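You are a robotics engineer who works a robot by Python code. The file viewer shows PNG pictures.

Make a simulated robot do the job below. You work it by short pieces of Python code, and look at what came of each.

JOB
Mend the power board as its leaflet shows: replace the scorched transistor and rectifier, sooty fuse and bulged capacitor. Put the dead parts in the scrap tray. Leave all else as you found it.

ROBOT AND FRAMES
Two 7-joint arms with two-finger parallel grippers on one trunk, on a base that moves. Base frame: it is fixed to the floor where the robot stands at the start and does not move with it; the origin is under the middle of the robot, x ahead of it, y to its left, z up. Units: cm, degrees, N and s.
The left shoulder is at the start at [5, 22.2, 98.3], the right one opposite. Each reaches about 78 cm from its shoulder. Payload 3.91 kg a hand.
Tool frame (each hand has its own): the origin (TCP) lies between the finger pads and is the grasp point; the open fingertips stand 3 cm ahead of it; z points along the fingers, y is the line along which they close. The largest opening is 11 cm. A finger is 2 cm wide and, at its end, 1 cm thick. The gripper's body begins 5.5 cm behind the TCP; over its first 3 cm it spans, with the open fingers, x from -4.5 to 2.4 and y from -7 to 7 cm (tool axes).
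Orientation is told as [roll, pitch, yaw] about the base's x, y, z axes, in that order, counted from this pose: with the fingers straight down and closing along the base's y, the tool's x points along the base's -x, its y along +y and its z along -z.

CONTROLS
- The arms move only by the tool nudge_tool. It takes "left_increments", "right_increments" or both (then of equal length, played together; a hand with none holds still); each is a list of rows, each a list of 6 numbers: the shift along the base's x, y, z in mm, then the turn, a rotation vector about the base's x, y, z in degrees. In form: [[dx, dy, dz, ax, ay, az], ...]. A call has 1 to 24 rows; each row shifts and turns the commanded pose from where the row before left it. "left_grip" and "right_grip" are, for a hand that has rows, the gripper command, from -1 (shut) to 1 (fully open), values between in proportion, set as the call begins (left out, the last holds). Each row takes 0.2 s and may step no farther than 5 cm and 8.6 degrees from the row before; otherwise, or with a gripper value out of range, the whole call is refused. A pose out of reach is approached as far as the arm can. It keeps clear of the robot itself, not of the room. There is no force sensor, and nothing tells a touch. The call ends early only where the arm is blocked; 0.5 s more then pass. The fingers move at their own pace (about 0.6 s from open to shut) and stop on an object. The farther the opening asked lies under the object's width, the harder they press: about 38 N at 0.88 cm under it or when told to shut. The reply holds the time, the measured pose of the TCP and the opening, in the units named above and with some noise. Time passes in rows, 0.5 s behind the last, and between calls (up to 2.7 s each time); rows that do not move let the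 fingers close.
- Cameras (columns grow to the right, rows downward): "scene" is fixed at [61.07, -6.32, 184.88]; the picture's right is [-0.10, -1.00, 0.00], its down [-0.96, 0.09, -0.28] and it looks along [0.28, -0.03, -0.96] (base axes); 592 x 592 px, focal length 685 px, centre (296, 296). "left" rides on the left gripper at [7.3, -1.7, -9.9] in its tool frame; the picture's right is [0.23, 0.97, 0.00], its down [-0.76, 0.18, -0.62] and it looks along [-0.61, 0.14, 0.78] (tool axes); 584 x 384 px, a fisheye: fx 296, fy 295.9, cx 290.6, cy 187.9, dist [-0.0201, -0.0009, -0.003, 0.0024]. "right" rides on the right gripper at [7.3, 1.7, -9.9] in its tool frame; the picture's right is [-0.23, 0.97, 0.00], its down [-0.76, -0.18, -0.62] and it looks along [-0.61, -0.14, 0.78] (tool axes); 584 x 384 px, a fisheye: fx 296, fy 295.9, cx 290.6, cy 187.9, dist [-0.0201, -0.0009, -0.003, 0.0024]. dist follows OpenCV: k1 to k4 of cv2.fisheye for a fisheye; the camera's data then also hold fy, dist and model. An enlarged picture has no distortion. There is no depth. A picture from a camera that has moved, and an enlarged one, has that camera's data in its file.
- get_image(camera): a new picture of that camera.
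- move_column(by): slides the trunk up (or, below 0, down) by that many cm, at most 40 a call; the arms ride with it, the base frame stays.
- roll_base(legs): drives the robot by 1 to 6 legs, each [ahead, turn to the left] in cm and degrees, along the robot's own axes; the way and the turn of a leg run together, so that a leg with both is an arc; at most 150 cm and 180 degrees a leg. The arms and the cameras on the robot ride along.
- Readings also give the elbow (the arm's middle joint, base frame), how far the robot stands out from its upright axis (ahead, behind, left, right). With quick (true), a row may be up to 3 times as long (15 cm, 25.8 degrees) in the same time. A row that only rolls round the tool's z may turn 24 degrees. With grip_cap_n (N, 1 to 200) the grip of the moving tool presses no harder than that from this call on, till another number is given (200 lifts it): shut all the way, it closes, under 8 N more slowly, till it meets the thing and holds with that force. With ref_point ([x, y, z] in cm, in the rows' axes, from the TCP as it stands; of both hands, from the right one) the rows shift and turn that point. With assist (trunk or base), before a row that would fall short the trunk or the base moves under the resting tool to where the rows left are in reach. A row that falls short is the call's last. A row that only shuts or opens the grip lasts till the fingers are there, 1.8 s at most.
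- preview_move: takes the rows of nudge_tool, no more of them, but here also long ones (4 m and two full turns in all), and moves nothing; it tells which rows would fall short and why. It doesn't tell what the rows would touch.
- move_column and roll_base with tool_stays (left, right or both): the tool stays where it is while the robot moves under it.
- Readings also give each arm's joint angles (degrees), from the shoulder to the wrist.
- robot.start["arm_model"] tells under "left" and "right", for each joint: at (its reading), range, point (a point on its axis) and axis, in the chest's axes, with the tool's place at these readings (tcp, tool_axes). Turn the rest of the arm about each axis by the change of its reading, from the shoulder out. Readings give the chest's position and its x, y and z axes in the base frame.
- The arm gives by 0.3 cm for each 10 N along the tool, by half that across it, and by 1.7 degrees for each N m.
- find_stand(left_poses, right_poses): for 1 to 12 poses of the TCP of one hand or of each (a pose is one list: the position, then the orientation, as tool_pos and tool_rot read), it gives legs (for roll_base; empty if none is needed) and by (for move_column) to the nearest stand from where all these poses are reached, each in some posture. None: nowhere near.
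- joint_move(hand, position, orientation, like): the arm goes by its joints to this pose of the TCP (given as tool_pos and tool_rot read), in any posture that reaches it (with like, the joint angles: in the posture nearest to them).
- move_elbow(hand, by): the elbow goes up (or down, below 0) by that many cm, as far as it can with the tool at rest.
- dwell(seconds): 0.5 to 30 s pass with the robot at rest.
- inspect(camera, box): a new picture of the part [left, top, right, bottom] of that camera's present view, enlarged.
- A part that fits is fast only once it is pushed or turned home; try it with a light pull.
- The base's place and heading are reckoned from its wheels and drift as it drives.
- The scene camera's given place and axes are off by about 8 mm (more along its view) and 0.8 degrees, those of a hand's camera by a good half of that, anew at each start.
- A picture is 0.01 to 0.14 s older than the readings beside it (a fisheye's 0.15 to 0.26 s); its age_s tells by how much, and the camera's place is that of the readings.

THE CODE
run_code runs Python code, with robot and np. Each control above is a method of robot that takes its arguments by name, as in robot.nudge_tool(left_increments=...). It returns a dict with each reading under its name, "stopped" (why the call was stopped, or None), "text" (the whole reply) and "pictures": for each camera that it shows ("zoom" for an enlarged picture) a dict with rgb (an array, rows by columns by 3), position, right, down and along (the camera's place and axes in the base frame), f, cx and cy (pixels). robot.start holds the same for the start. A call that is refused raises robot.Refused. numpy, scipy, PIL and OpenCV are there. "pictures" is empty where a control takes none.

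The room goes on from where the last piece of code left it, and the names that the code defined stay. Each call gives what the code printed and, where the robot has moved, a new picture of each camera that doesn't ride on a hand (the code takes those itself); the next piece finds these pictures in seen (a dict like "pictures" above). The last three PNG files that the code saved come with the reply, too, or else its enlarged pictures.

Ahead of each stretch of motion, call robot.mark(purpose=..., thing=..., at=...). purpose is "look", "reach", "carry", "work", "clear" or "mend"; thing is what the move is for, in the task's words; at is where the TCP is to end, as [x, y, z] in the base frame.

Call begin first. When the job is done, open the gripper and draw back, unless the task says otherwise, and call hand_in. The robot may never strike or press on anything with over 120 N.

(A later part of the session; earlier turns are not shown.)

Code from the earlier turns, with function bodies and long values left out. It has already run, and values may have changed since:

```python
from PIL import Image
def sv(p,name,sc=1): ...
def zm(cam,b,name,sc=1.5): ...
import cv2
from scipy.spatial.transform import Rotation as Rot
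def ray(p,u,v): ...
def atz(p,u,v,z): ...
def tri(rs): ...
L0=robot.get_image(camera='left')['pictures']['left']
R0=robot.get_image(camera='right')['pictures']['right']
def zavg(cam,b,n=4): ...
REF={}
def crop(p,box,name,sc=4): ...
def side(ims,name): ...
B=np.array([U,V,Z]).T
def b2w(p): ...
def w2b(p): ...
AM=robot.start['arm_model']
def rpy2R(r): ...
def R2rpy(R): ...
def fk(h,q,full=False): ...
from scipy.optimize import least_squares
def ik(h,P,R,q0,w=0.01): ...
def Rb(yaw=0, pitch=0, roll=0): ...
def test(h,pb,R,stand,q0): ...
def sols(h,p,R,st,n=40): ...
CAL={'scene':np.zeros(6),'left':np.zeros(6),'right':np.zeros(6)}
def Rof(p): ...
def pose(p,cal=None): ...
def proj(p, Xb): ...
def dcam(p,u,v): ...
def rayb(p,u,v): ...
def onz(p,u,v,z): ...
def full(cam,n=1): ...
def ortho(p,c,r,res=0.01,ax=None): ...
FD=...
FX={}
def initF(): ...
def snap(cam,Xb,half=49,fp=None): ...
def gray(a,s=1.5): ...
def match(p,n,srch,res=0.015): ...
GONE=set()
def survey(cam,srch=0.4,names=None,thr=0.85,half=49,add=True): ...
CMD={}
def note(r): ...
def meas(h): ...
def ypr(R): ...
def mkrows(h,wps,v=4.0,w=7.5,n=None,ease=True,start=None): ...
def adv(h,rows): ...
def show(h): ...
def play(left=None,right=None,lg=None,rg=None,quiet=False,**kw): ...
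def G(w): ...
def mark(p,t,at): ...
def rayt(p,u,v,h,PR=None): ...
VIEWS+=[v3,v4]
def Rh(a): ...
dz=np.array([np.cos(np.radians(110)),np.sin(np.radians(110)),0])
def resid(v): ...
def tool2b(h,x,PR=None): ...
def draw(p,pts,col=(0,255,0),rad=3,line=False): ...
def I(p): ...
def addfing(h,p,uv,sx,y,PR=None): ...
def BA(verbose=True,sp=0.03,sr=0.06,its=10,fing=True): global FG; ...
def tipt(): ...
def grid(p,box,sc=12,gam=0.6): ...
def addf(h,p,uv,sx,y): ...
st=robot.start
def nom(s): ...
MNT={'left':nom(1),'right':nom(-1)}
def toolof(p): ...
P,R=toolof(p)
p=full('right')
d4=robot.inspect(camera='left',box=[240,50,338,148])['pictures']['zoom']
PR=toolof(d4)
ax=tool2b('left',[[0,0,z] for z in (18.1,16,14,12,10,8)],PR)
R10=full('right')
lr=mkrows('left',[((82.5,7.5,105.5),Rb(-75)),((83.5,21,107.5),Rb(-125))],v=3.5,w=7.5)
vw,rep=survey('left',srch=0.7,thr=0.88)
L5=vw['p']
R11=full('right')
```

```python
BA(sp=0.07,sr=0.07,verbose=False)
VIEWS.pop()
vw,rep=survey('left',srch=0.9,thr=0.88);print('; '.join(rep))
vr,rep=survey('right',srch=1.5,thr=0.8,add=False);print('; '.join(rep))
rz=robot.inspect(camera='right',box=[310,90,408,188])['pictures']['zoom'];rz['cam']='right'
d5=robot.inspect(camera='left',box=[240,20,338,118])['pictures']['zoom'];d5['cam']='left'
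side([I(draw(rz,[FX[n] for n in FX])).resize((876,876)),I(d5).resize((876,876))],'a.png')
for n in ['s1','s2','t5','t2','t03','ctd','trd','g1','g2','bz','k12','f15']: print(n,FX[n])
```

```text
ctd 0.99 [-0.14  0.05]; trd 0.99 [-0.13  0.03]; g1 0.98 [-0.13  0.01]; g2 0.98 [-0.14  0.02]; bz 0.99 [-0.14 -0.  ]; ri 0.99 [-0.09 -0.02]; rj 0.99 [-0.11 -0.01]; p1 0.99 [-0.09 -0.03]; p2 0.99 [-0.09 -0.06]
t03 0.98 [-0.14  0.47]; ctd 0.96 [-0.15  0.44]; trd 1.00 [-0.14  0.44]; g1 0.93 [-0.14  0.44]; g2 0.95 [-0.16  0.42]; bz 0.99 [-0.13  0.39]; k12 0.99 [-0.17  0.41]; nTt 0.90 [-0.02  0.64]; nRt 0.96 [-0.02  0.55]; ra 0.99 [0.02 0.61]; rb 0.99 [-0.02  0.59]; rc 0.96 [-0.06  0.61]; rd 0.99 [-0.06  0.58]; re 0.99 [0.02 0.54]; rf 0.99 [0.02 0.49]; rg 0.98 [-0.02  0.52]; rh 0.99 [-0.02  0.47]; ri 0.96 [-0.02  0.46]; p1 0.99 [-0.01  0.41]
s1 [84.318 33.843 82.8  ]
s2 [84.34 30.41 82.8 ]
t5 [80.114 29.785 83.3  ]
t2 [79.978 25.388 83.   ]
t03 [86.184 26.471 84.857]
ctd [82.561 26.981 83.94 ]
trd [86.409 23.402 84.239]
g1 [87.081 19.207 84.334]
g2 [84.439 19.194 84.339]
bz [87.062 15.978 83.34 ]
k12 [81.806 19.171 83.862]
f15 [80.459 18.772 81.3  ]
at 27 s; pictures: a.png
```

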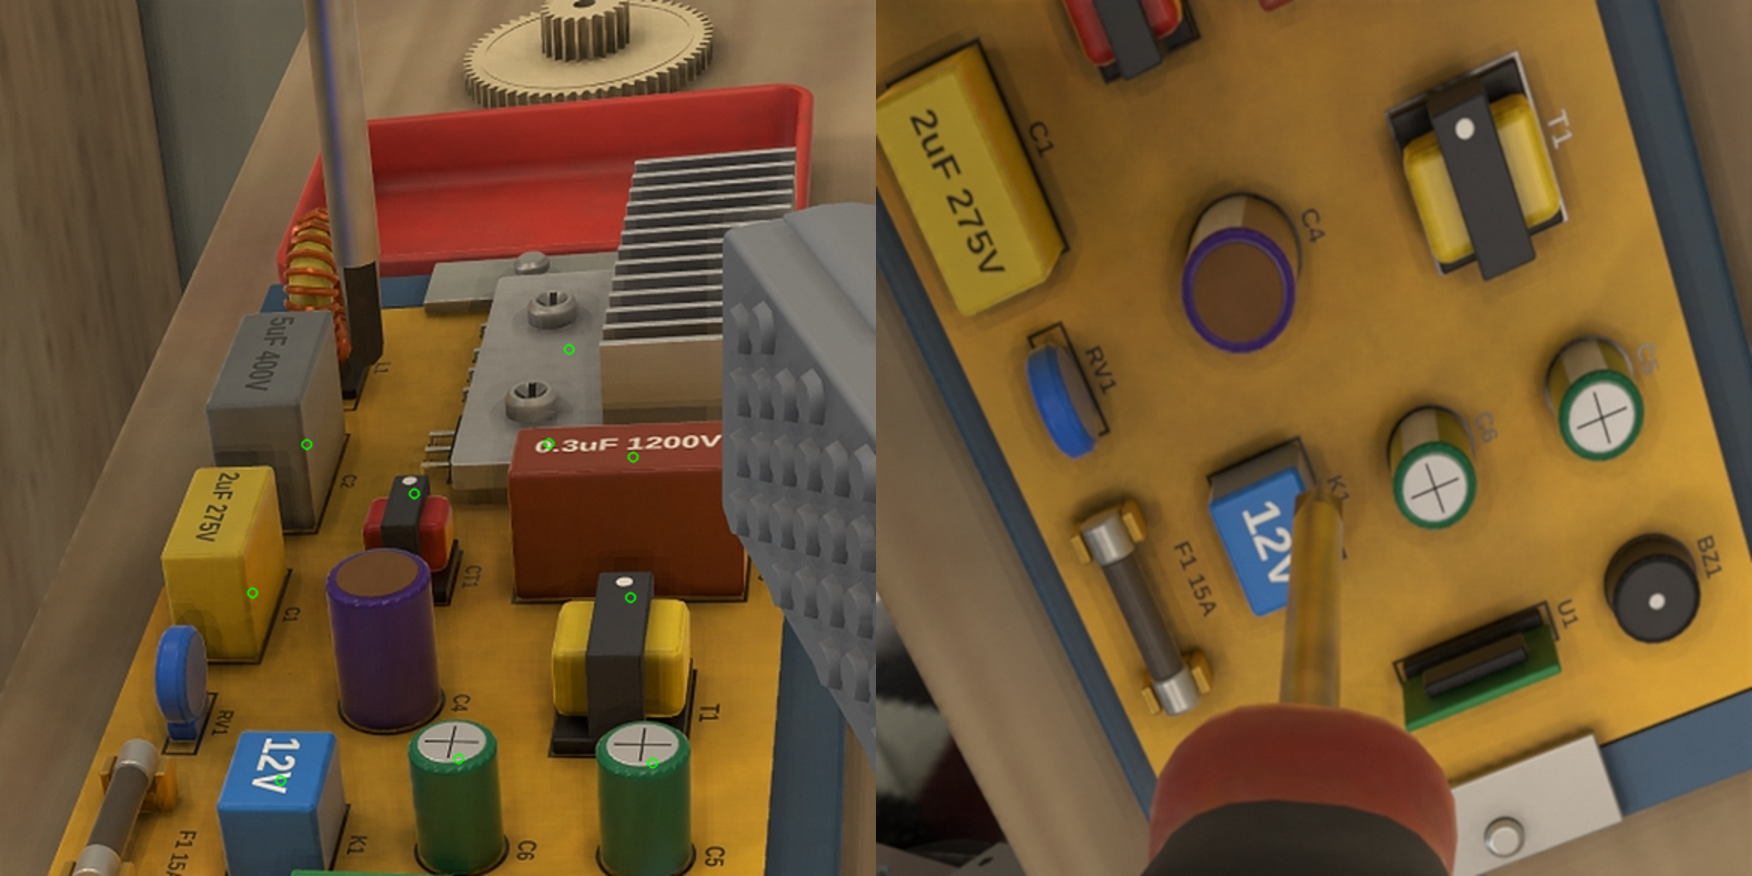

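```python
VIEWS.append(vr)
for n,uv in dict(s1=(552,296),s2=(531,389)).items(): vr['obs'][n]=dcam(rz,uv[0]/1.5,uv[1]/1.5)
for n,z in dict(t5=84.7,t2=84.5,f15=82.3).items():
    kk,u,v,_,rr=FD[n];FD[n]=(kk,u,v,z,rr);FX[n]=onz(REF[kk],u,v,z)
for n,pp,vv in [('t5',rz,vr),('t2',rz,vr),('t2',d5,vw),('f15',d5,vw)]:
    uv,s=match(pp,n,1.0);print(n,s)
    if s>.8: vv['obs'][n]=dcam(pp,*uv)
BA(sp=0.07,sr=0.07)
for v in VIEWS: print(v['cam'],v['N'])
for n in ['s1','s2','t5','t2','t03','ctd','trd','g1','g2','bz','k12','f15','nTt','nRt','nC','h1','h2','p1','p2']: print(n,FX[n])
def fixed(p,v):   # picture with the view's own pose correction
    q=dict(p);q['N']=v['N'];return q
def pose(p,cal=None):
    c=(CAL[p['cam']]+p.get('N',0)) if cal is None else cal
    R=Rof(p); return np.array(p['position'],float)+R@c[:3], R@cv2.Rodrigues(np.radians(c[3:]))[0]
X,e=tri([rayb(fixed(rz,vr),363/1.5,377/1.5),rayb(fixed(d5,vw),(1322-876)/1.5,484/1.5)]);print(X,e)
def toolfix(p):  # tool pose implied by a corrected picture
    o,R=pose(p);c=CAL[p['cam']];R0=R@cv2.Rodrigues(np.radians(c[3:]))[0].T;o0=o-R0@c[:3];Rm,tm=MNT[p['cam']];Rt=R0@Rm.T
    return w2b(o0-Rt@tm),Rt
P,R=toolfix(fixed(d5,vw));print(P,ypr(R),'tip in tool',R.T@B@(X-P))
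```

```text
t5 0.44287366
t2 0.9658797
t2 0.98467577
f15 0.66382456
scene [ 0.176 -0.73  -0.108 -0.504  0.408 -0.566] +- [0.14 0.13 0.21 0.07 0.08 0.06]
left [ 0.237  0.216 -0.686  0.356  0.007  0.038] +- [0.02 0.03 0.05 0.06 0.07 0.05]
right [-0.081 -0.084 -0.468 -0.015  0.39   0.172] +- [0.02 0.03 0.06 0.06 0.06 0.06]
FG [0.961 0.11  2.995] rms [0.004 0.007 0.008 0.009 0.006 0.014] rmsN [0.059 0.081 0.083 0.066 0.024 0.053] rack [95.853 30.078 81.677] +- [0.053 0.064 0.08 ]
left [ 0.029 -0.024 -0.159  0.048 -0.011  0.088]
right [-0.025 -0.008 -0.025 -0.049  0.029 -0.05 ]
left [ 0.088  0.063 -0.012 -0.099  0.011  0.037]
left [ 0.008 -0.171 -0.04   0.105 -0.001 -0.012]
left [ 0.099 -0.033  0.11   0.016  0.047 -0.062]
right [ 0.04   0.065 -0.037  0.016 -0.015  0.037]
s1 [84.081 33.682 83.915]
s2 [84.108 30.291 83.882]
t5 [79.858 29.637 84.7  ]
t2 [79.651 25.278 84.742]
t03 [86.159 26.466 85.042]
ctd [82.547 26.977 84.12 ]
trd [86.382 23.404 84.424]
g1 [87.047 19.219 84.532]
g2 [84.412 19.207 84.531]
bz [87.028 15.997 83.527]
k12 [81.784 19.185 84.056]
f15 [80.278 18.783 82.3  ]
nTt [100.034  43.644  82.199]
nRt [100.494  33.822  82.209]
nC [95.898 23.96  84.194]
h1 [95.853 30.078 81.677]
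h2 [95.875 27.671 81.678]
p1 [102.759  14.694  81.678]
p2 [102.813   9.084  81.675]
[83.331 21.076 89.413] [0.06422499977354212, 0.06422499977353262]
[ 83.33   21.16  107.398] [-124.941   -0.257   -0.259] tip in tool [ 0.013  0.13  17.985]
at 27 s; pictures: none, as the robot has not moved
```

```python
TIP=np.array([0.01,0.13,18.0])
def tcp_for(tip,R,off=None): return np.array(tip,float)-B.T@R@(TIP if off is None else off)
R=Rb(-179.9)
mark('reach','heat sink screw',tcp_for(FX['s2'],R))
lr=mkrows('left',[(tcp_for([84.0,29.3,87.6],Rb(-168)),Rb(-168)),(tcp_for(FX['s2']+[0.1,0,1.0],R),R)],v=2.5,w=7.5)
r=play(left=lr)
def pnp(vw,sp=0.15,sr=0.15):
    p=vw['p'];c=CAL[vw['cam']];F=np.array([FX[n] for n in vw['obs']]);d=np.array(list(vw['obs'].values()))
    def f(N):
        o,R=pose(p,c+N);e=(F@B.T-o)@R;L=np.linalg.norm(e,axis=1,keepdims=True)
        return np.r_[((e-d*L)/(0.004+L*0.0002)).ravel(),N/[sp,sp,sp,sr,sr,sr]]
    s=least_squares(f,np.zeros(6),loss='soft_l1',f_scale=2);vw['N']=s.x;return s.x
def look(cam='left',srch=0.45,names=None,add=True,thr=0.88,vb=True):
    vw,rep=survey(cam,srch=srch,thr=thr,names=names,add=add)
    if len(vw['obs'])>=2: pnp(vw)
    else: vw['N']=np.zeros(6)
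    if vb:
        P,R=toolfix(fixed(vw['p'],vw));rs=resid(vw)
        print(cam,'n',len(rs),'maxres',max(rs.items(),key=lambda x:x[1]) if rs else None,'N',vw['N'].round(2),'tool',P,ypr(R).round(2),'vs cmd',P-CMD[cam][0])
    return vw
vw=look()
d6=fixed(snap('left',FX['s2'],49),vw)
rz2=fixed(snap('right',FX['s2']+[0,0,.7],40),vr)
PR=toolfix(d6);tp=tool2b('left',TIP,PR);print('tip',tp,tp-FX['s2'])
side([I(draw(d6,[tp,FX['s2']])).resize((876,876)),I(draw(rz2,[tp,FX['s2']])).resize((876,876))],'a.png')
```

```text
left t 29.4 pos [ 84.    30.42 102.95] err [-0.2  -0.    0.07] ypr [-179.4   -0.2    0. ] rerr [-0.   0.2  0.5] w 3.26 q [ 112.   60.  -85.  112.  110. -107. -124.] el [ 67.  52. 113.]
left n 8 maxres ('t2', 0.005) N [ 0.11 -0.12 -0.02  0.09  0.01  0.18] tool [ 84.077  30.409 102.863] [-179.8    -0.11    0.25] vs cmd [-0.121 -0.012 -0.019]
tip [84.053 30.202 84.864] [-0.054 -0.09   0.982]
at 29 s; pictures: scene, a.png
```

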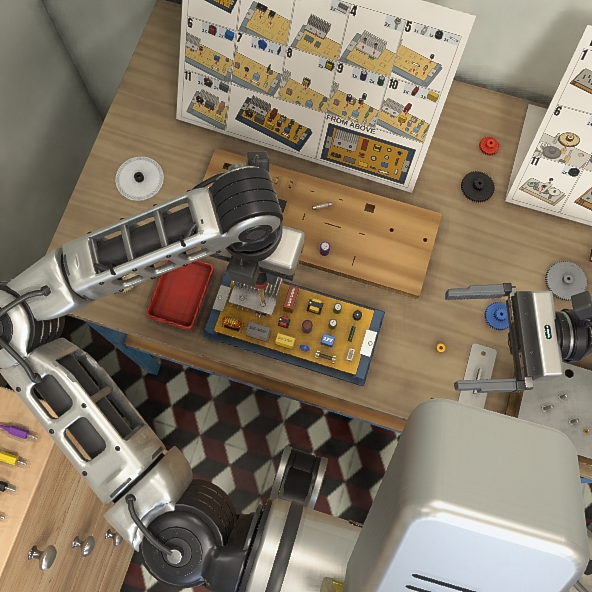

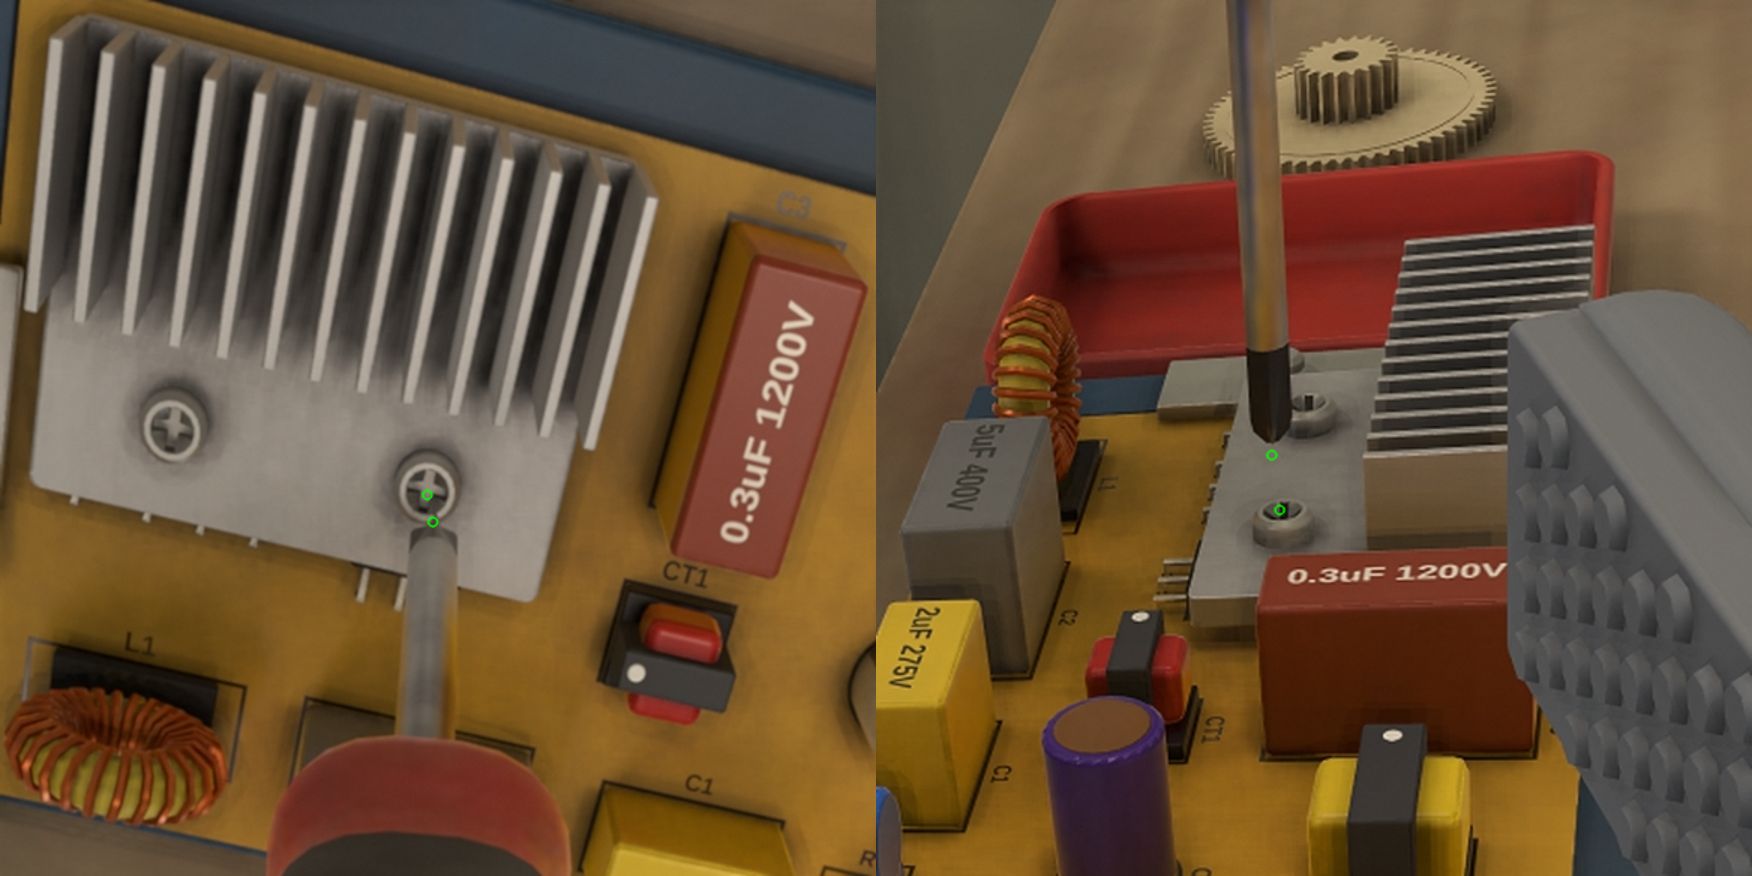

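```python
X,e=tri([rayb(rz2,(1271-876)/1.5,443/1.5),rayb(d6,433/1.5,526/1.5)]);print(X,e,PR[1].T@B@(X-PR[0]))
S2,e=tri([rayb(rz2,(1281-876)/1.5,509/1.5),rayb(d6,427/1.5,490/1.5),rayb(REF['bl'],380.5,295)]);print(S2,e)
S1,e=tri([rayb(rz2,(1309-876)/1.5,402/1.5),rayb(d6,173/1.5,428/1.5),rayb(REF['bl'],253.5,256)]);print(S1,e)
TIP=PR[1].T@B@(X-PR[0])
mark('work','heat sink screw',tcp_for(S2-[0,0,.3],R))
d=S2-X
def rel(h,d,n=2,yaw=0):
    rows=np.zeros((n,6));rows[:,:3]=b2w(d)*10/n;rows[:,5]=yaw/n;return rows
lr=np.r_[rel('left',[d[0],d[1],d[2]*0.6],1),rel('left',[0,0,d[2]*0.4-0.42],2)]
r=play(left=lr)
def chk(X=None,add=False,nm='a.png'):
    vw=look(add=add);X=S2 if X is None else X
    a=fixed(snap('left',X,40),vw);b=fixed(snap('right',X+[0,0,.7],30),vr)
    PR=toolfix(a);tp=tool2b('left',TIP,PR);print('tip',tp,'rel',tp-X)
    side([I(draw(a,[tp,X])).resize((700,700)),I(b).resize((700,700))],nm);return vw,a,b,tp
vw,a,b,tp=chk()
```

```text
[84.055 30.204 85.064] [0.004318250536565747, 0.004318250536575271] [ 0.012  0.129 17.799]
[84.132 30.304 83.872] [0.018464734331156037, 0.031992409520839135, 0.027044056968382368]
[84.13  33.702 83.86 ] [0.02665503340148956, 0.017572512604026976, 0.039396027616856504]
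left t 30.5 pos [ 84.03  30.45 101.55] err [-0.24 -0.08  0.28] ypr [179.9  -0.1  -0.1] rerr [ 0.1  0.1 -0.2] w 3.26 q [ 110.   60.  -86.  114.  108. -106. -124.] el [ 67.  52. 113.]
left n 8 maxres ('g2', 0.008) N [ 0.06  0.   -0.02  0.06  0.06  0.17] tool [ 84.132  30.445 101.401] [179.77  -0.04   0.03] vs cmd [-0.142 -0.077  0.131]
tip [84.13  30.306 83.601] rel [-0.002  0.002 -0.271]
at 30 s; pictures: scene, a.png
```

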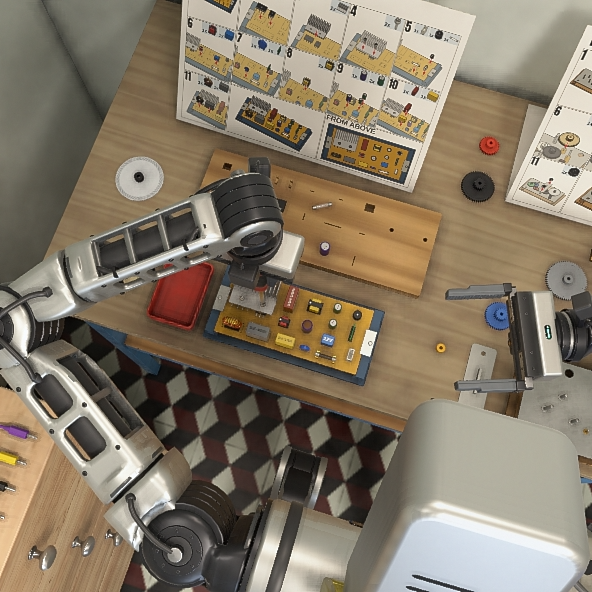

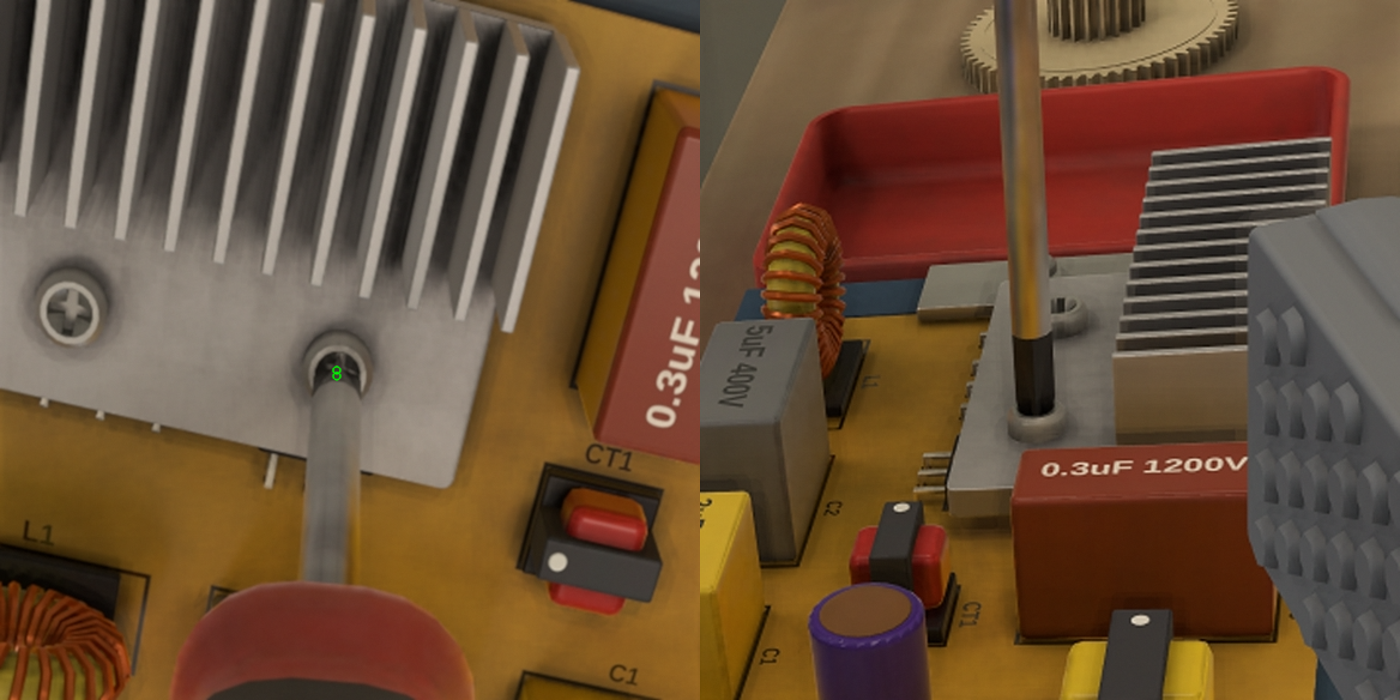

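```python
def spin(ang,dzz=0,step=22.5,off=None,ease=True):
    P,R=CMD['left'];off=TIP if off is None else off;tip=P+B.T@R@off
    n=int(np.ceil(abs(ang)/step))+(1 if ease else 0);wt=np.ones(n)
    if ease: wt[0]=wt[-1]=.5
    s=np.cumsum(wt)/wt.sum();rows=[];Pp=P;sp=0
    for x in s:
        Rn=Rot.from_euler('z',ang*x,degrees=True).as_matrix()@R;Pn=tip+[0,0,dzz*x]-B.T@Rn@off
        rows.append(np.r_[b2w(Pn-Pp)*10,0,0,ang*(x-sp)]);Pp=Pn;sp=x
    return np.array(rows)
def headz(b,nm='b.png'):
    return b
b0=b
mark('work','heat sink screw',CMD['left'][0])
try:
    r=play(left=spin(270,0.05))
    vw,a,b,tp=chk(add=True)
except robot.Refused as e: print('refused',e)
```

```text
left t 33.5 pos [ 84.26  30.42 101.61] err [-0.15  0.02  0.29] ypr [90.2  0.  -0.3] rerr [ 0.  -0.3  0.1] w 3.26 q [ 128.   59. -107.  114.  113.  -97.  142.] el [ 65.  52. 116.]
left n 4 maxres ('t5', 0.209) N [ 0.06 -0.21  0.21  0.15 -0.22  1.13] tool [ 84.304  30.396 101.161] [88.97  0.18  0.19] vs cmd [-0.111 -0.009 -0.159]
tip [84.116 30.33  83.362] rel [-0.016  0.026 -0.51 ]
at 34 s; pictures: scene, a.png
```

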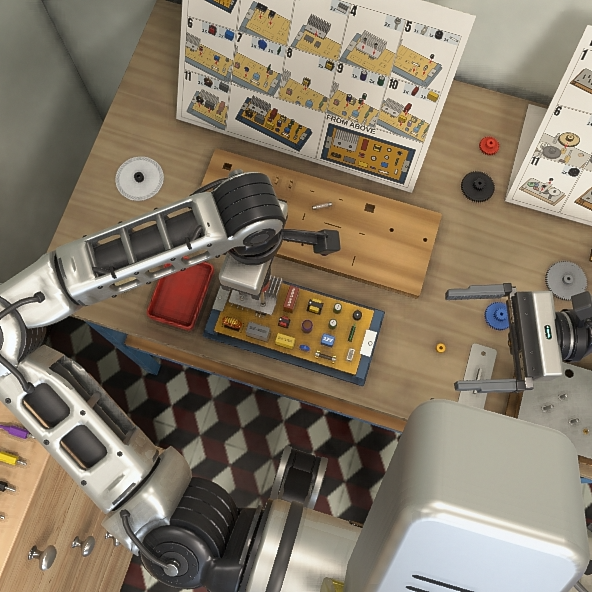

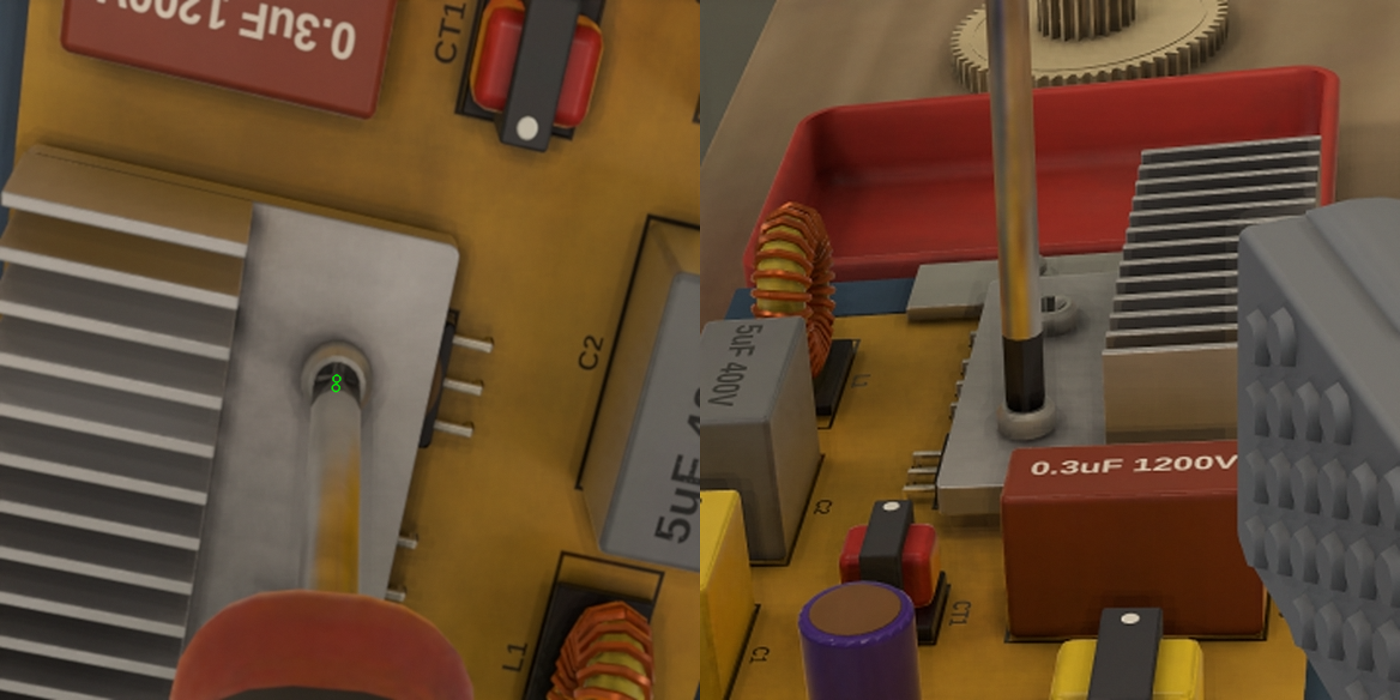

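```python
BA(sp=0.07,sr=0.07)
print(resid(VIEWS[-1]));P,R=toolfix(fixed(vw['p'],vw));print(P,ypr(R),'tip',tool2b('left',TIP,(P,R))-S2)
def reg(p,names=('t03','ctd','trd','t2','t5','g1','g2','k12','bz')):
    # fix one enlarged picture on the landmarks it shows
    p=dict(p);p.pop('N',None);obs={}
    for n in names:
        if n in GONE: continue
        uv=proj(p,FX[n])[0]
        if not(25<uv[0]<p['rgb'].shape[1]-25 and 15<uv[1]<p['rgb'].shape[0]-15): continue
        uv,s=match(p,n,0.6)
        if s>0.85: obs[n]=dcam(p,*uv)
    v=dict(cam=p['cam'],p=p,obs=obs)
    if obs: pnp(v);p['N']=v['N']
    p['nobs']=len(obs);return p
VU=(np.array([1.,0,0]),np.array([0,0,-1.]))
def sidev(p,X,r=(1.2,1.0),res=0.005):
    o=ortho(p,X,r,res,VU).copy();h=o.shape[0]//2
    for i in range(-10,11): cv2.line(o,(0,int(h-i*.1/res)),(14 if i%5 else 30,int(h-i*.1/res)),(0,255,0),1)
    cv2.line(o,(o.shape[1]//2,0),(o.shape[1]//2,20),(0,255,0),1)
    return Image.fromarray(o)
pp=[reg(x) for x in (rz2,b0,b)];print([p['nobs'] for p in pp])
side([sidev(p,S2) for p in pp],'a.png')
```

```text
scene [ 0.203 -0.697 -0.231 -0.474  0.369 -0.566] +- [0.13 0.13 0.17 0.07 0.07 0.05]
left [ 0.234  0.224 -0.714  0.388  0.024  0.086] +- [0.02 0.03 0.05 0.06 0.06 0.05]
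right [-0.085 -0.084 -0.493 -0.012  0.4    0.17 ] +- [0.02 0.03 0.06 0.06 0.06 0.06]
FG [0.963 0.12  3.003] rms [0.004 0.007 0.008 0.009 0.005 0.015 0.004 0.062] rmsN [0.076 0.083 0.069 0.062 0.026 0.065] rack [95.876 30.138 81.664] +- [0.041 0.045 0.072]
{'t5': 0.015, 't2': 0.022, 't03': 0.112, 'ctd': 0.045}
[ 84.163  30.43  101.529] [89.933 -0.062 -0.217] tip [-0.031  0.133 -0.143]
[5, 4, 3]
at 34 s; pictures: a.png
```

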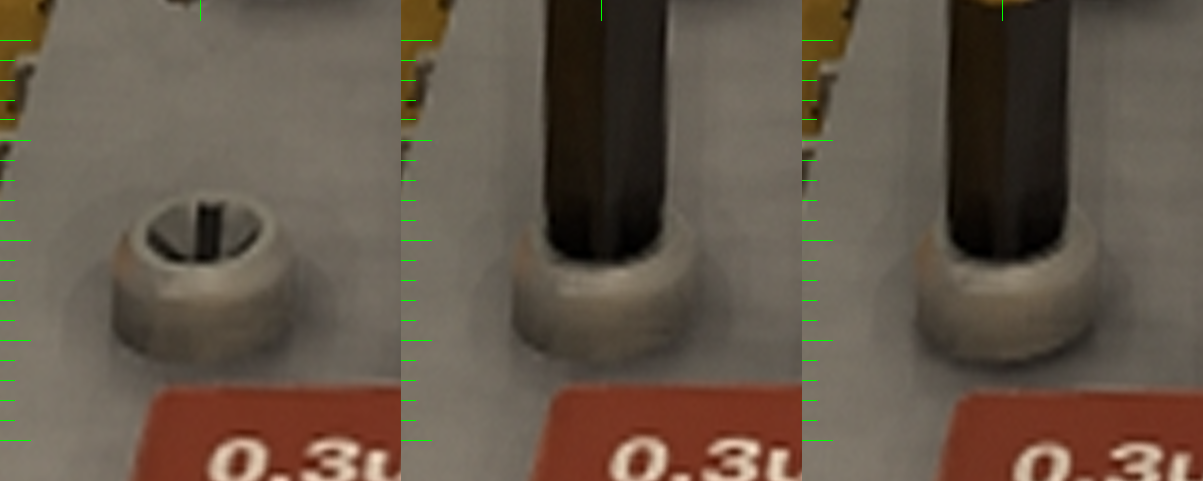

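```python
_match=match
def match(p,n,srch,res=0.015):
    uv,s=_match(p,n,srch,res)
    if uv is None: return uv,s
    Y=onz(p,*uv,FX[n][2]);r=FD[n][4];c=proj(p,Y+np.array([[a*r[0],b*r[1],0] for a in(-1,1) for b in(-1,1)]))
    if c.min()<0 or c[:,0].max()>p['rgb'].shape[1] or c[:,1].max()>p['rgb'].shape[0]: return uv,0
    return uv,s
del VIEWS[-1]['obs']['t03']
GONE|={'s2'}
BA(sp=0.07,sr=0.07)
P,R=toolfix(fixed(vw['p'],vw));print(P,ypr(R),'tip',tool2b('left',TIP,(P,R))-S2)
up=rel('left',[0,0,0.7],1);c0=CMD['left'];adv('left',up);sp=spin(-270,0,step=23.9);CMD['left']=c0
r=play(left=np.r_[up,sp])
vw,a,b,tp=chk(add=True)
def topv(p,X,r=0.7,res=0.003):
    o=ortho(p,X,r,res).copy();h=o.shape[0]//2
    for s in (slice(0,25),slice(-25,None)): o[s,h]=(0,255,0);o[h,s]=(0,255,0)
    return Image.fromarray(o)
sc=reg(snap('scene',S2,40))
side([topv(a,S2+[0,0,.05]),topv(sc,S2+[0,0,.05]),sidev(reg(snap('right',S2+[0,-2,0],49)),S2)],'b.png')
```

```text
scene [ 0.195 -0.714 -0.226 -0.484  0.375 -0.561] +- [0.13 0.13 0.17 0.07 0.07 0.05]
left [ 0.235  0.225 -0.712  0.387  0.024  0.081] +- [0.02 0.03 0.05 0.06 0.06 0.05]
right [-0.084 -0.083 -0.492 -0.01   0.398  0.173] +- [0.02 0.03 0.06 0.06 0.06 0.06]
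FG [0.963 0.119 3.001] rms [0.004 0.007 0.008 0.009 0.005 0.014 0.004 0.038] rmsN [0.078 0.084 0.068 0.062 0.028 0.059] rack [95.877 30.133 81.663] +- [0.041 0.045 0.071]
[ 84.152  30.441 101.537] [89.977 -0.069 -0.22 ] tip [-0.04   0.147 -0.135]
left t 36.8 pos [ 84.23  30.48 102.01] err [-0.05 -0.04 -0.01] ypr [179.9  -0.2  -0.1] rerr [ 0.1  0.2 -0.2] w 3.24 q [ 111.   60.  -85.  113.  109. -107. -125.] el [ 67.  52. 112.]
left n 8 maxres ('trd', 0.012) N [-0.02  0.03  0.05 -0.04  0.55 -0.75] tool [ 84.193  30.44  101.835] [-179.23   -0.18   -0.1 ] vs cmd [-0.081 -0.082 -0.185]
tip [84.151 30.342 84.035] rel [0.02  0.038 0.163]
at 37 s; pictures: scene, a.png, b.png
```

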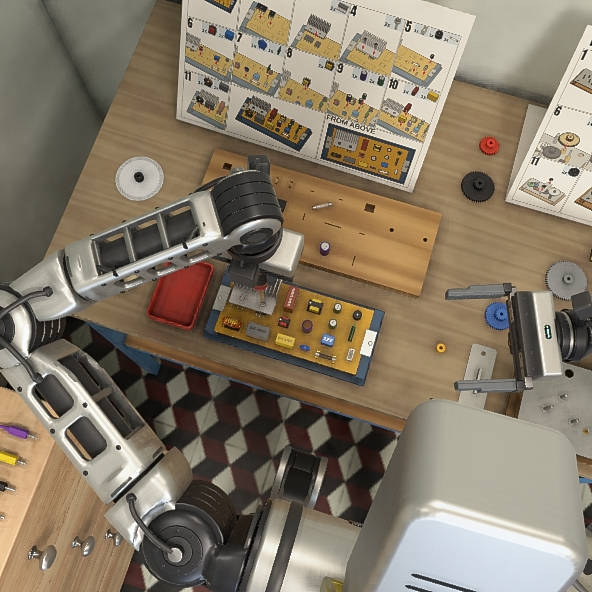

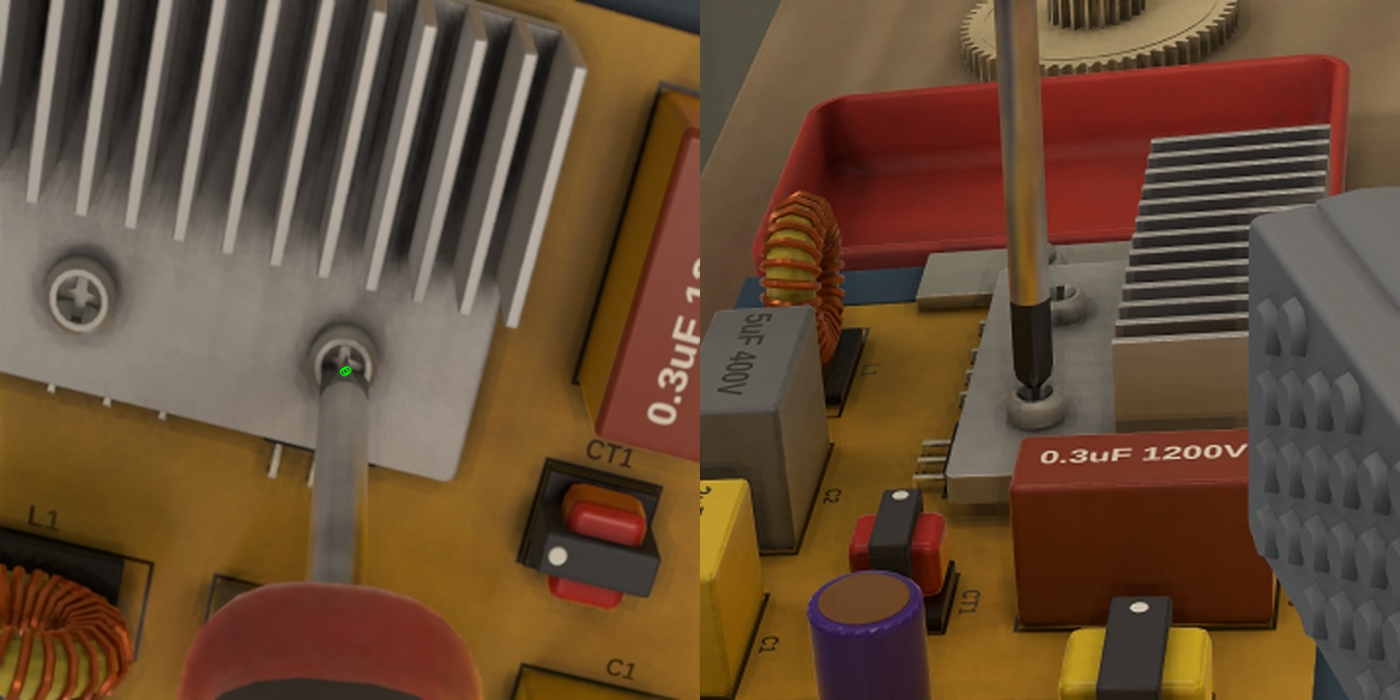

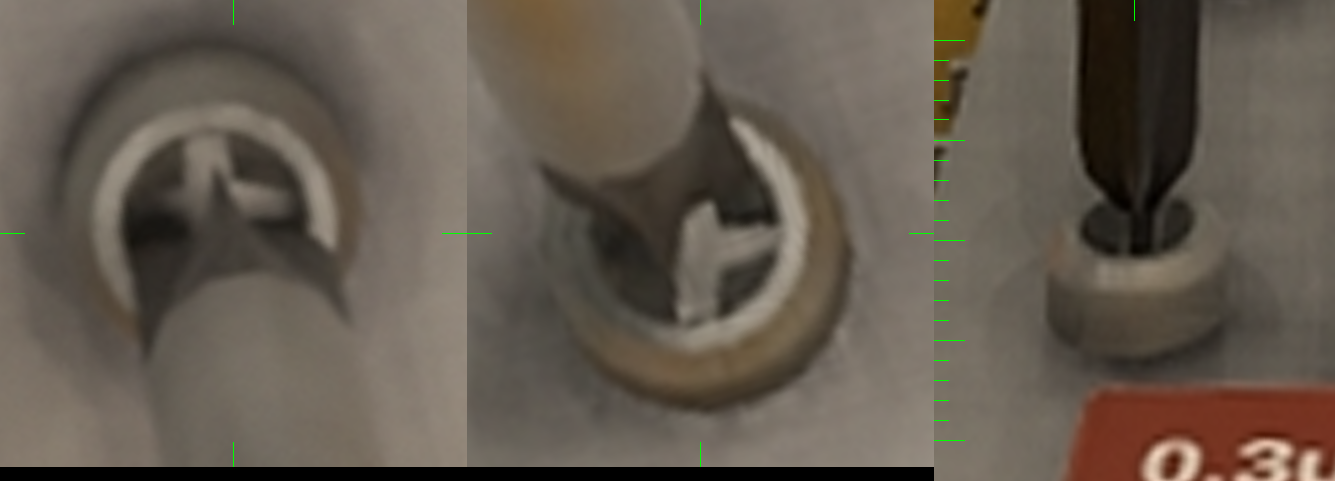

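```python
VIEWS.pop()
Z1=np.zeros((1,6))
def seq(*fs):
    c0=CMD['left'];out=[]
    for f in fs: x=f();adv('left',x);out.append(x)
    CMD['left']=c0;return np.vstack(out)
def sidepic(X): return reg(snap('right',X+[0,-2,0],49))
def rise(p,ref,X,tz=0.0):
    # vertical shift of the head's front against a reference picture
    T=gray(ortho(ref,X+[0,0,-.38+tz],(.24,.52),0.005,VU),2);Im=gray(ortho(p,X+[0,0,-.38+0.3],(.8,.62),0.005,VU),2)
    c=cv2.matchTemplate(Im,T,cv2.TM_CCOEFF_NORMED);j,i=np.unravel_index(np.argmax(c),c.shape)
    return round(0.3-(j-(c.shape[0]-1)/2)*.005,3),round((i-(c.shape[1]-1)/2)*.005,3),round(float(c[j,i]),2)
ref2=pp[0]
print('now',rise(sidepic(S2),ref2,S2))
ims=[]
for i in range(2):
    r=play(left=seq(lambda:rel('left',[0,0,-0.72],2),lambda:Z1,lambda:spin(270,0.04)))
    p=sidepic(S2);print('turned',rise(p,ref2,S2));ims.append(sidev(p,S2))
    r=play(left=seq(lambda:rel('left',[0,0,0.75],1),lambda:spin(-270,0,step=23.9),lambda:Z1))
    p=sidepic(S2);print('lifted',rise(p,ref2,S2));ims.append(sidev(p,S2))
side(ims,'a.png')
```

```text
now (np.float64(0.03), np.float64(0.005), 0.96)
left t 40.6 pos [ 84.35  30.47 101.47] err [-0.06  0.07  0.13] ypr [90.5  0.   0. ] rerr [-0.   0.   0.4] w 3.24 q [ 127.   59. -106.  113.  113.  -97.  143.] el [ 66.  52. 116.]
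turned (np.float64(0.065), np.float64(0.0), 0.87)
left t 43.9 pos [ 84.06  30.35 101.9 ] err [-0.21 -0.17 -0.19] ypr [180.   -0.1   0.2] rerr [-0.2  0.1 -0.1] w 3.24 q [ 110.   60.  -84.  113.  109. -107. -124.] el [ 67.  52. 112.]
lifted (np.float64(0.075), np.float64(0.0), 0.88)
left t 47.5 pos [ 84.23  30.32 101.63] err [-0.19 -0.08  0.22] ypr [89.9 -0.2 -0.3] rerr [ 0.2 -0.3 -0.2] w 3.24 q [ 127.   59. -106.  114.  113.  -98.  143.] el [ 65.  52. 116.]
turned (np.float64(0.115), np.float64(-0.005), 0.8)
left t 50.8 pos [ 84.08  30.45 101.96] err [-0.2  -0.07 -0.2 ] ypr [179.9  -0.2   0. ] rerr [ 0.   0.2 -0.2] w 3.24 q [ 109.   60.  -83.  113.  108. -107. -124.] el [ 67.  52. 112.]
lifted (np.float64(0.13), np.float64(0.0), 0.8)
at 51 s; pictures: scene, a.png
```

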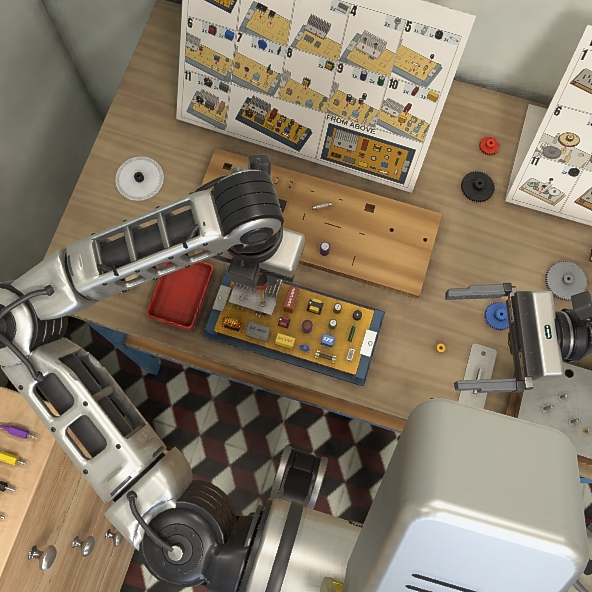

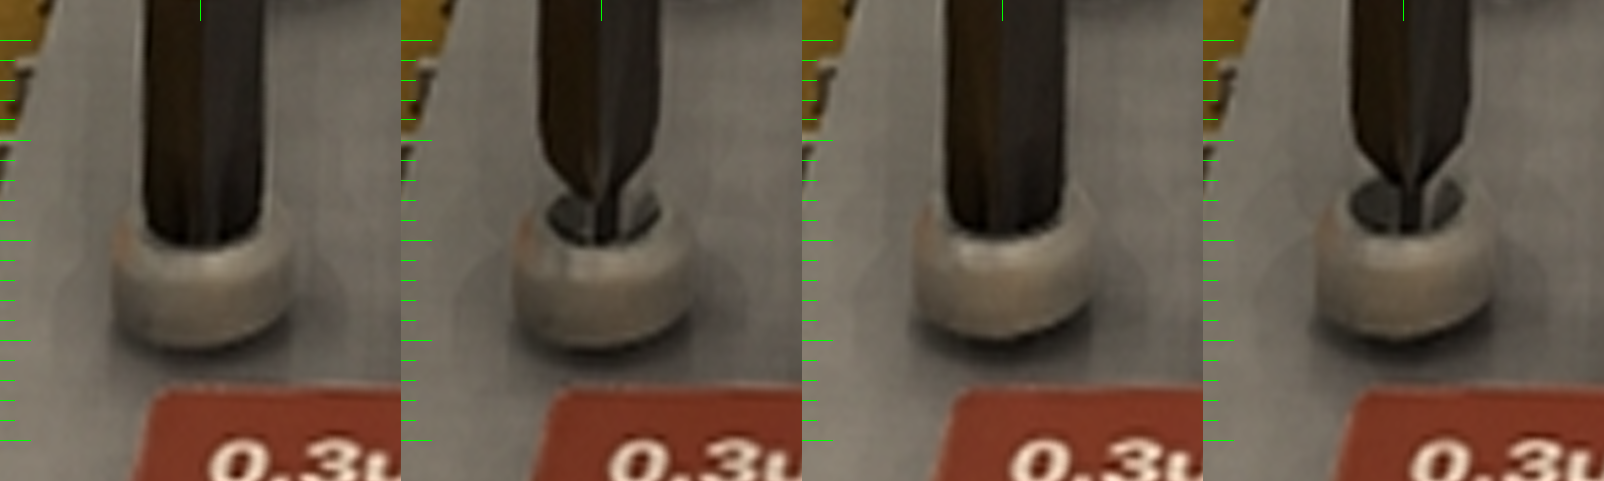

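```python
refU=p;hU=0.13   # picture of a raised head, better template
def hz(p,X): 
    a=rise(p,refU,X,hU) if X is S2 else None
    return a
def rise2(p,X):
    T=gray(ortho(refU,S2+[0,0,-.38+hU],(.26,.52),0.005,VU),2);Im=gray(ortho(p,X+[0,0,-.38+0.4],(.9,.7),0.005,VU),2)
    c=cv2.matchTemplate(Im,T,cv2.TM_CCOEFF_NORMED);j,i=np.unravel_index(np.argmax(c),c.shape)
    return float(round(0.4-(j-(c.shape[0]-1)/2)*.005,3)),float(round((i-(c.shape[1]-1)/2)*.005,3)),round(float(c[j,i]),2)
ims=[];last=0.12;down=0.72
for i in range(3):
    r=play(left=seq(lambda:rel('left',[0,0,-down],2),lambda:Z1,lambda:spin(270,0.05)))
    p=sidepic(S2);h=rise2(p,S2);print('turned',h);ims.append(sidev(p,S2))
    if h[0]-last<0.025: break
    last=h[0]
    r=play(left=seq(lambda:rel('left',[0,0,0.82],1),lambda:spin(-270,0,step=23.9),lambda:Z1));down=0.82
    p=sidepic(S2);print('lifted',rise2(p,S2));ims.append(sidev(p,S2))
side(ims[-4:],'a.png')
```

```text
left t 54.4 pos [ 84.24  30.27 101.64] err [-0.18 -0.13  0.15] ypr [89.7 -0.4 -0.3] rerr [ 0.4 -0.3 -0.4] w 3.24 q [ 125.   59. -104.  113.  113.  -98.  143.] el [ 66.  52. 116.]
turned (0.17, 0.0, 0.97)
left t 57.8 pos [ 84.17  30.54 102.09] err [-0.1   0.01 -0.22] ypr [180.    0.2   0. ] rerr [ 0.  -0.2 -0.1] w 3.24 q [ 108.   60.  -82.  113.  108. -108. -124.] el [ 67.  52. 112.]
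lifted (0.185, 0.0, 0.98)
left t 61.4 pos [ 84.27  30.45 101.68] err [-0.14  0.04  0.14] ypr [89.8 -0.2  0. ] rerr [ 0.2 -0.  -0.3] w 3.24 q [ 125.   59. -103.  113.  113.  -99.  143.] el [ 66.  52. 116.]
turned (0.225, 0.0, 0.97)
left t 64.7 pos [ 84.02  30.54 102.15] err [-0.26  0.01 -0.21] ypr [180.    0.1   0. ] rerr [ 0.  -0.1 -0.1] w 3.24 q [ 106.   60.  -80.  114.  108. -108. -124.] el [ 67.  52. 111.]
lifted (0.235, 0.005, 0.97)
left t 68.3 pos [ 84.19  30.33 101.82] err [-0.22 -0.08  0.23] ypr [90.1  0.  -0.2] rerr [ 0.  -0.2 -0. ] w 3.24 q [ 124.   60. -102.  114.  112.  -99.  143.] el [ 66.  52. 116.]
turned (0.28, 0.005, 0.95)
left t 71.7 pos [ 83.85  30.42 102.09] err [-0.42 -0.1  -0.32] ypr [-179.9    0.1   -0.1] rerr [ 0.1 -0.1  0. ] w 3.24 q [ 108.   60.  -81.  113.  108. -109. -124.] el [ 67.  52. 111.]
lifted (0.285, -0.005, 0.96)
at 72 s; pictures: scene, a.png
```

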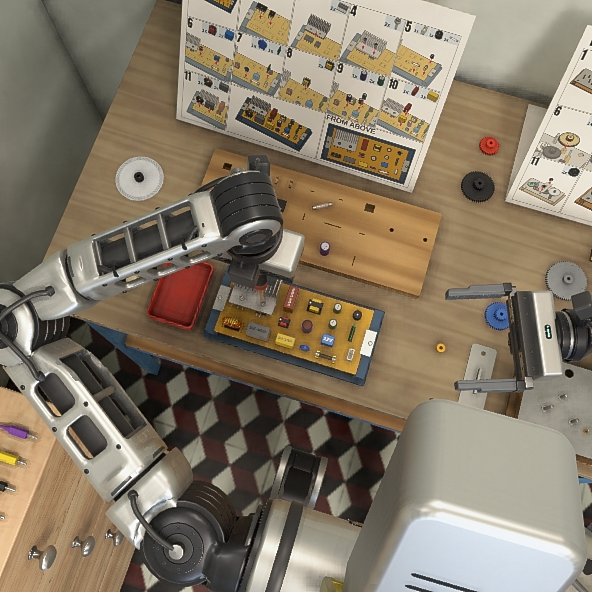

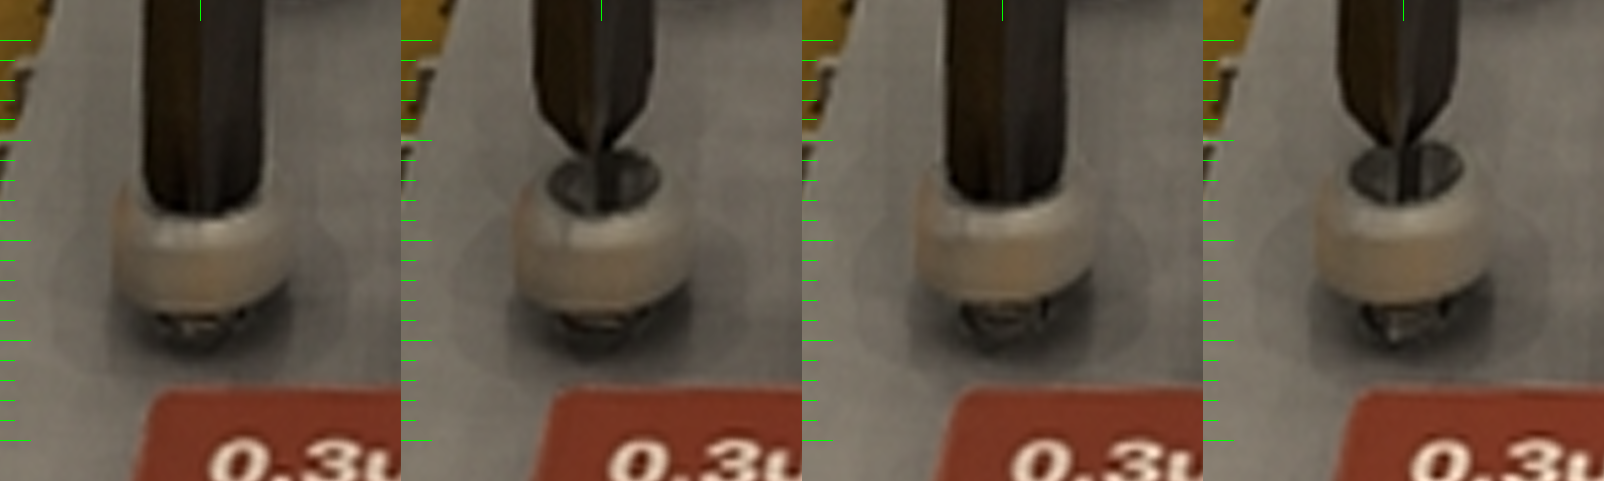

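```python
NS=6
def unscrew(X,n,last,down=0.82):
    global NS
    ims=[]
    for i in range(n):
        r=play(left=seq(lambda:rel('left',[0,0,-down],2),lambda:Z1,lambda:spin(270,0.052)),quiet=True);NS+=1
        if r['stopped']: break
        p=sidepic(X);h=rise2(p,X);print(NS,'turned',h);ims.append(sidev(p,X+[0,0,.3]))
        if h[0]-last<0.025 or h[2]<0.7: print('no rise');break
        last=h[0]
        r=play(left=seq(lambda:rel('left',[0,0,0.82],1),lambda:spin(-270,0,step=23.9),lambda:Z1),quiet=True);down=0.82
        if r['stopped']: break
        p=sidepic(X);h=rise2(p,X);print('lifted',h);ims.append(sidev(p,X+[0,0,.3]))
        if abs(h[0]-last)>0.06 or h[2]<0.7: print('changed');break
    side(ims[-4:],'a.png');show('left');return last
last=unscrew(S2,4,0.28)
```

```text
7 turned (0.29, 0.0, 0.94)
no rise
left t 75.3 pos [ 84.26  30.39 101.76] err [-0.15 -0.01  0.12] ypr [89.8 -0.1  0. ] rerr [ 0.1 -0.  -0.3] w 3.24 q [ 123.   59. -101.  113.  112. -100.  143.] el [ 66.  52. 115.]
at 75 s; pictures: scene, a.png
```

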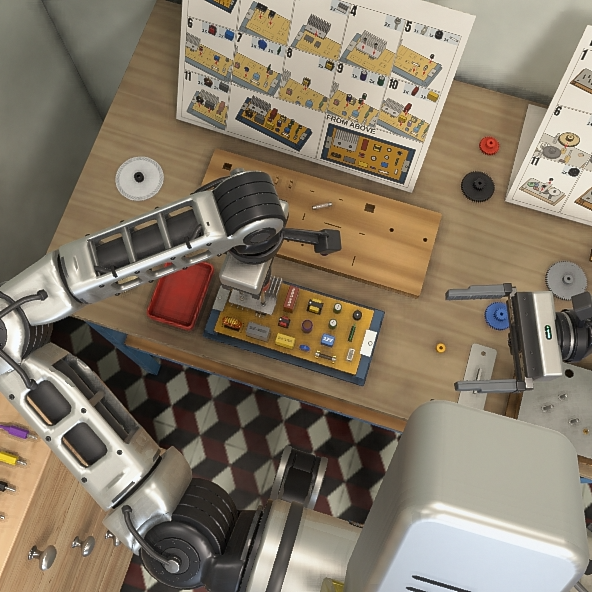

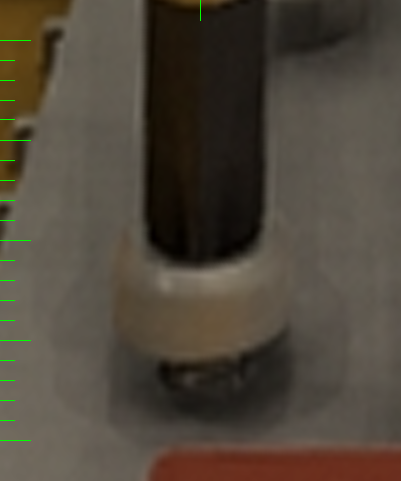

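```python
mark('clear','heat sink screw',CMD['left'][0]+[0,0,1])
r=play(left=np.r_[rel('left',[0,0,1.0],3),Z1])
p=sidepic(S2);print(rise2(p,S2))
a=snap('left',S2,40)
side([sidev(p,S2+[0,0,.3],(1.5,1.0)),I(a)],'a.png')
```

```text
left t 76.1 pos [ 84.19  30.4  102.22] err [-0.22 -0.   -0.42] ypr [89.9  0.  -0.1] rerr [ 0.  -0.1 -0.2] w 3.24 q [ 123.   59. -100.  113.  113. -101.  143.] el [ 66.  52. 115.]
(0.325, 0.035, 0.94)
at 76 s; pictures: scene, a.png
```

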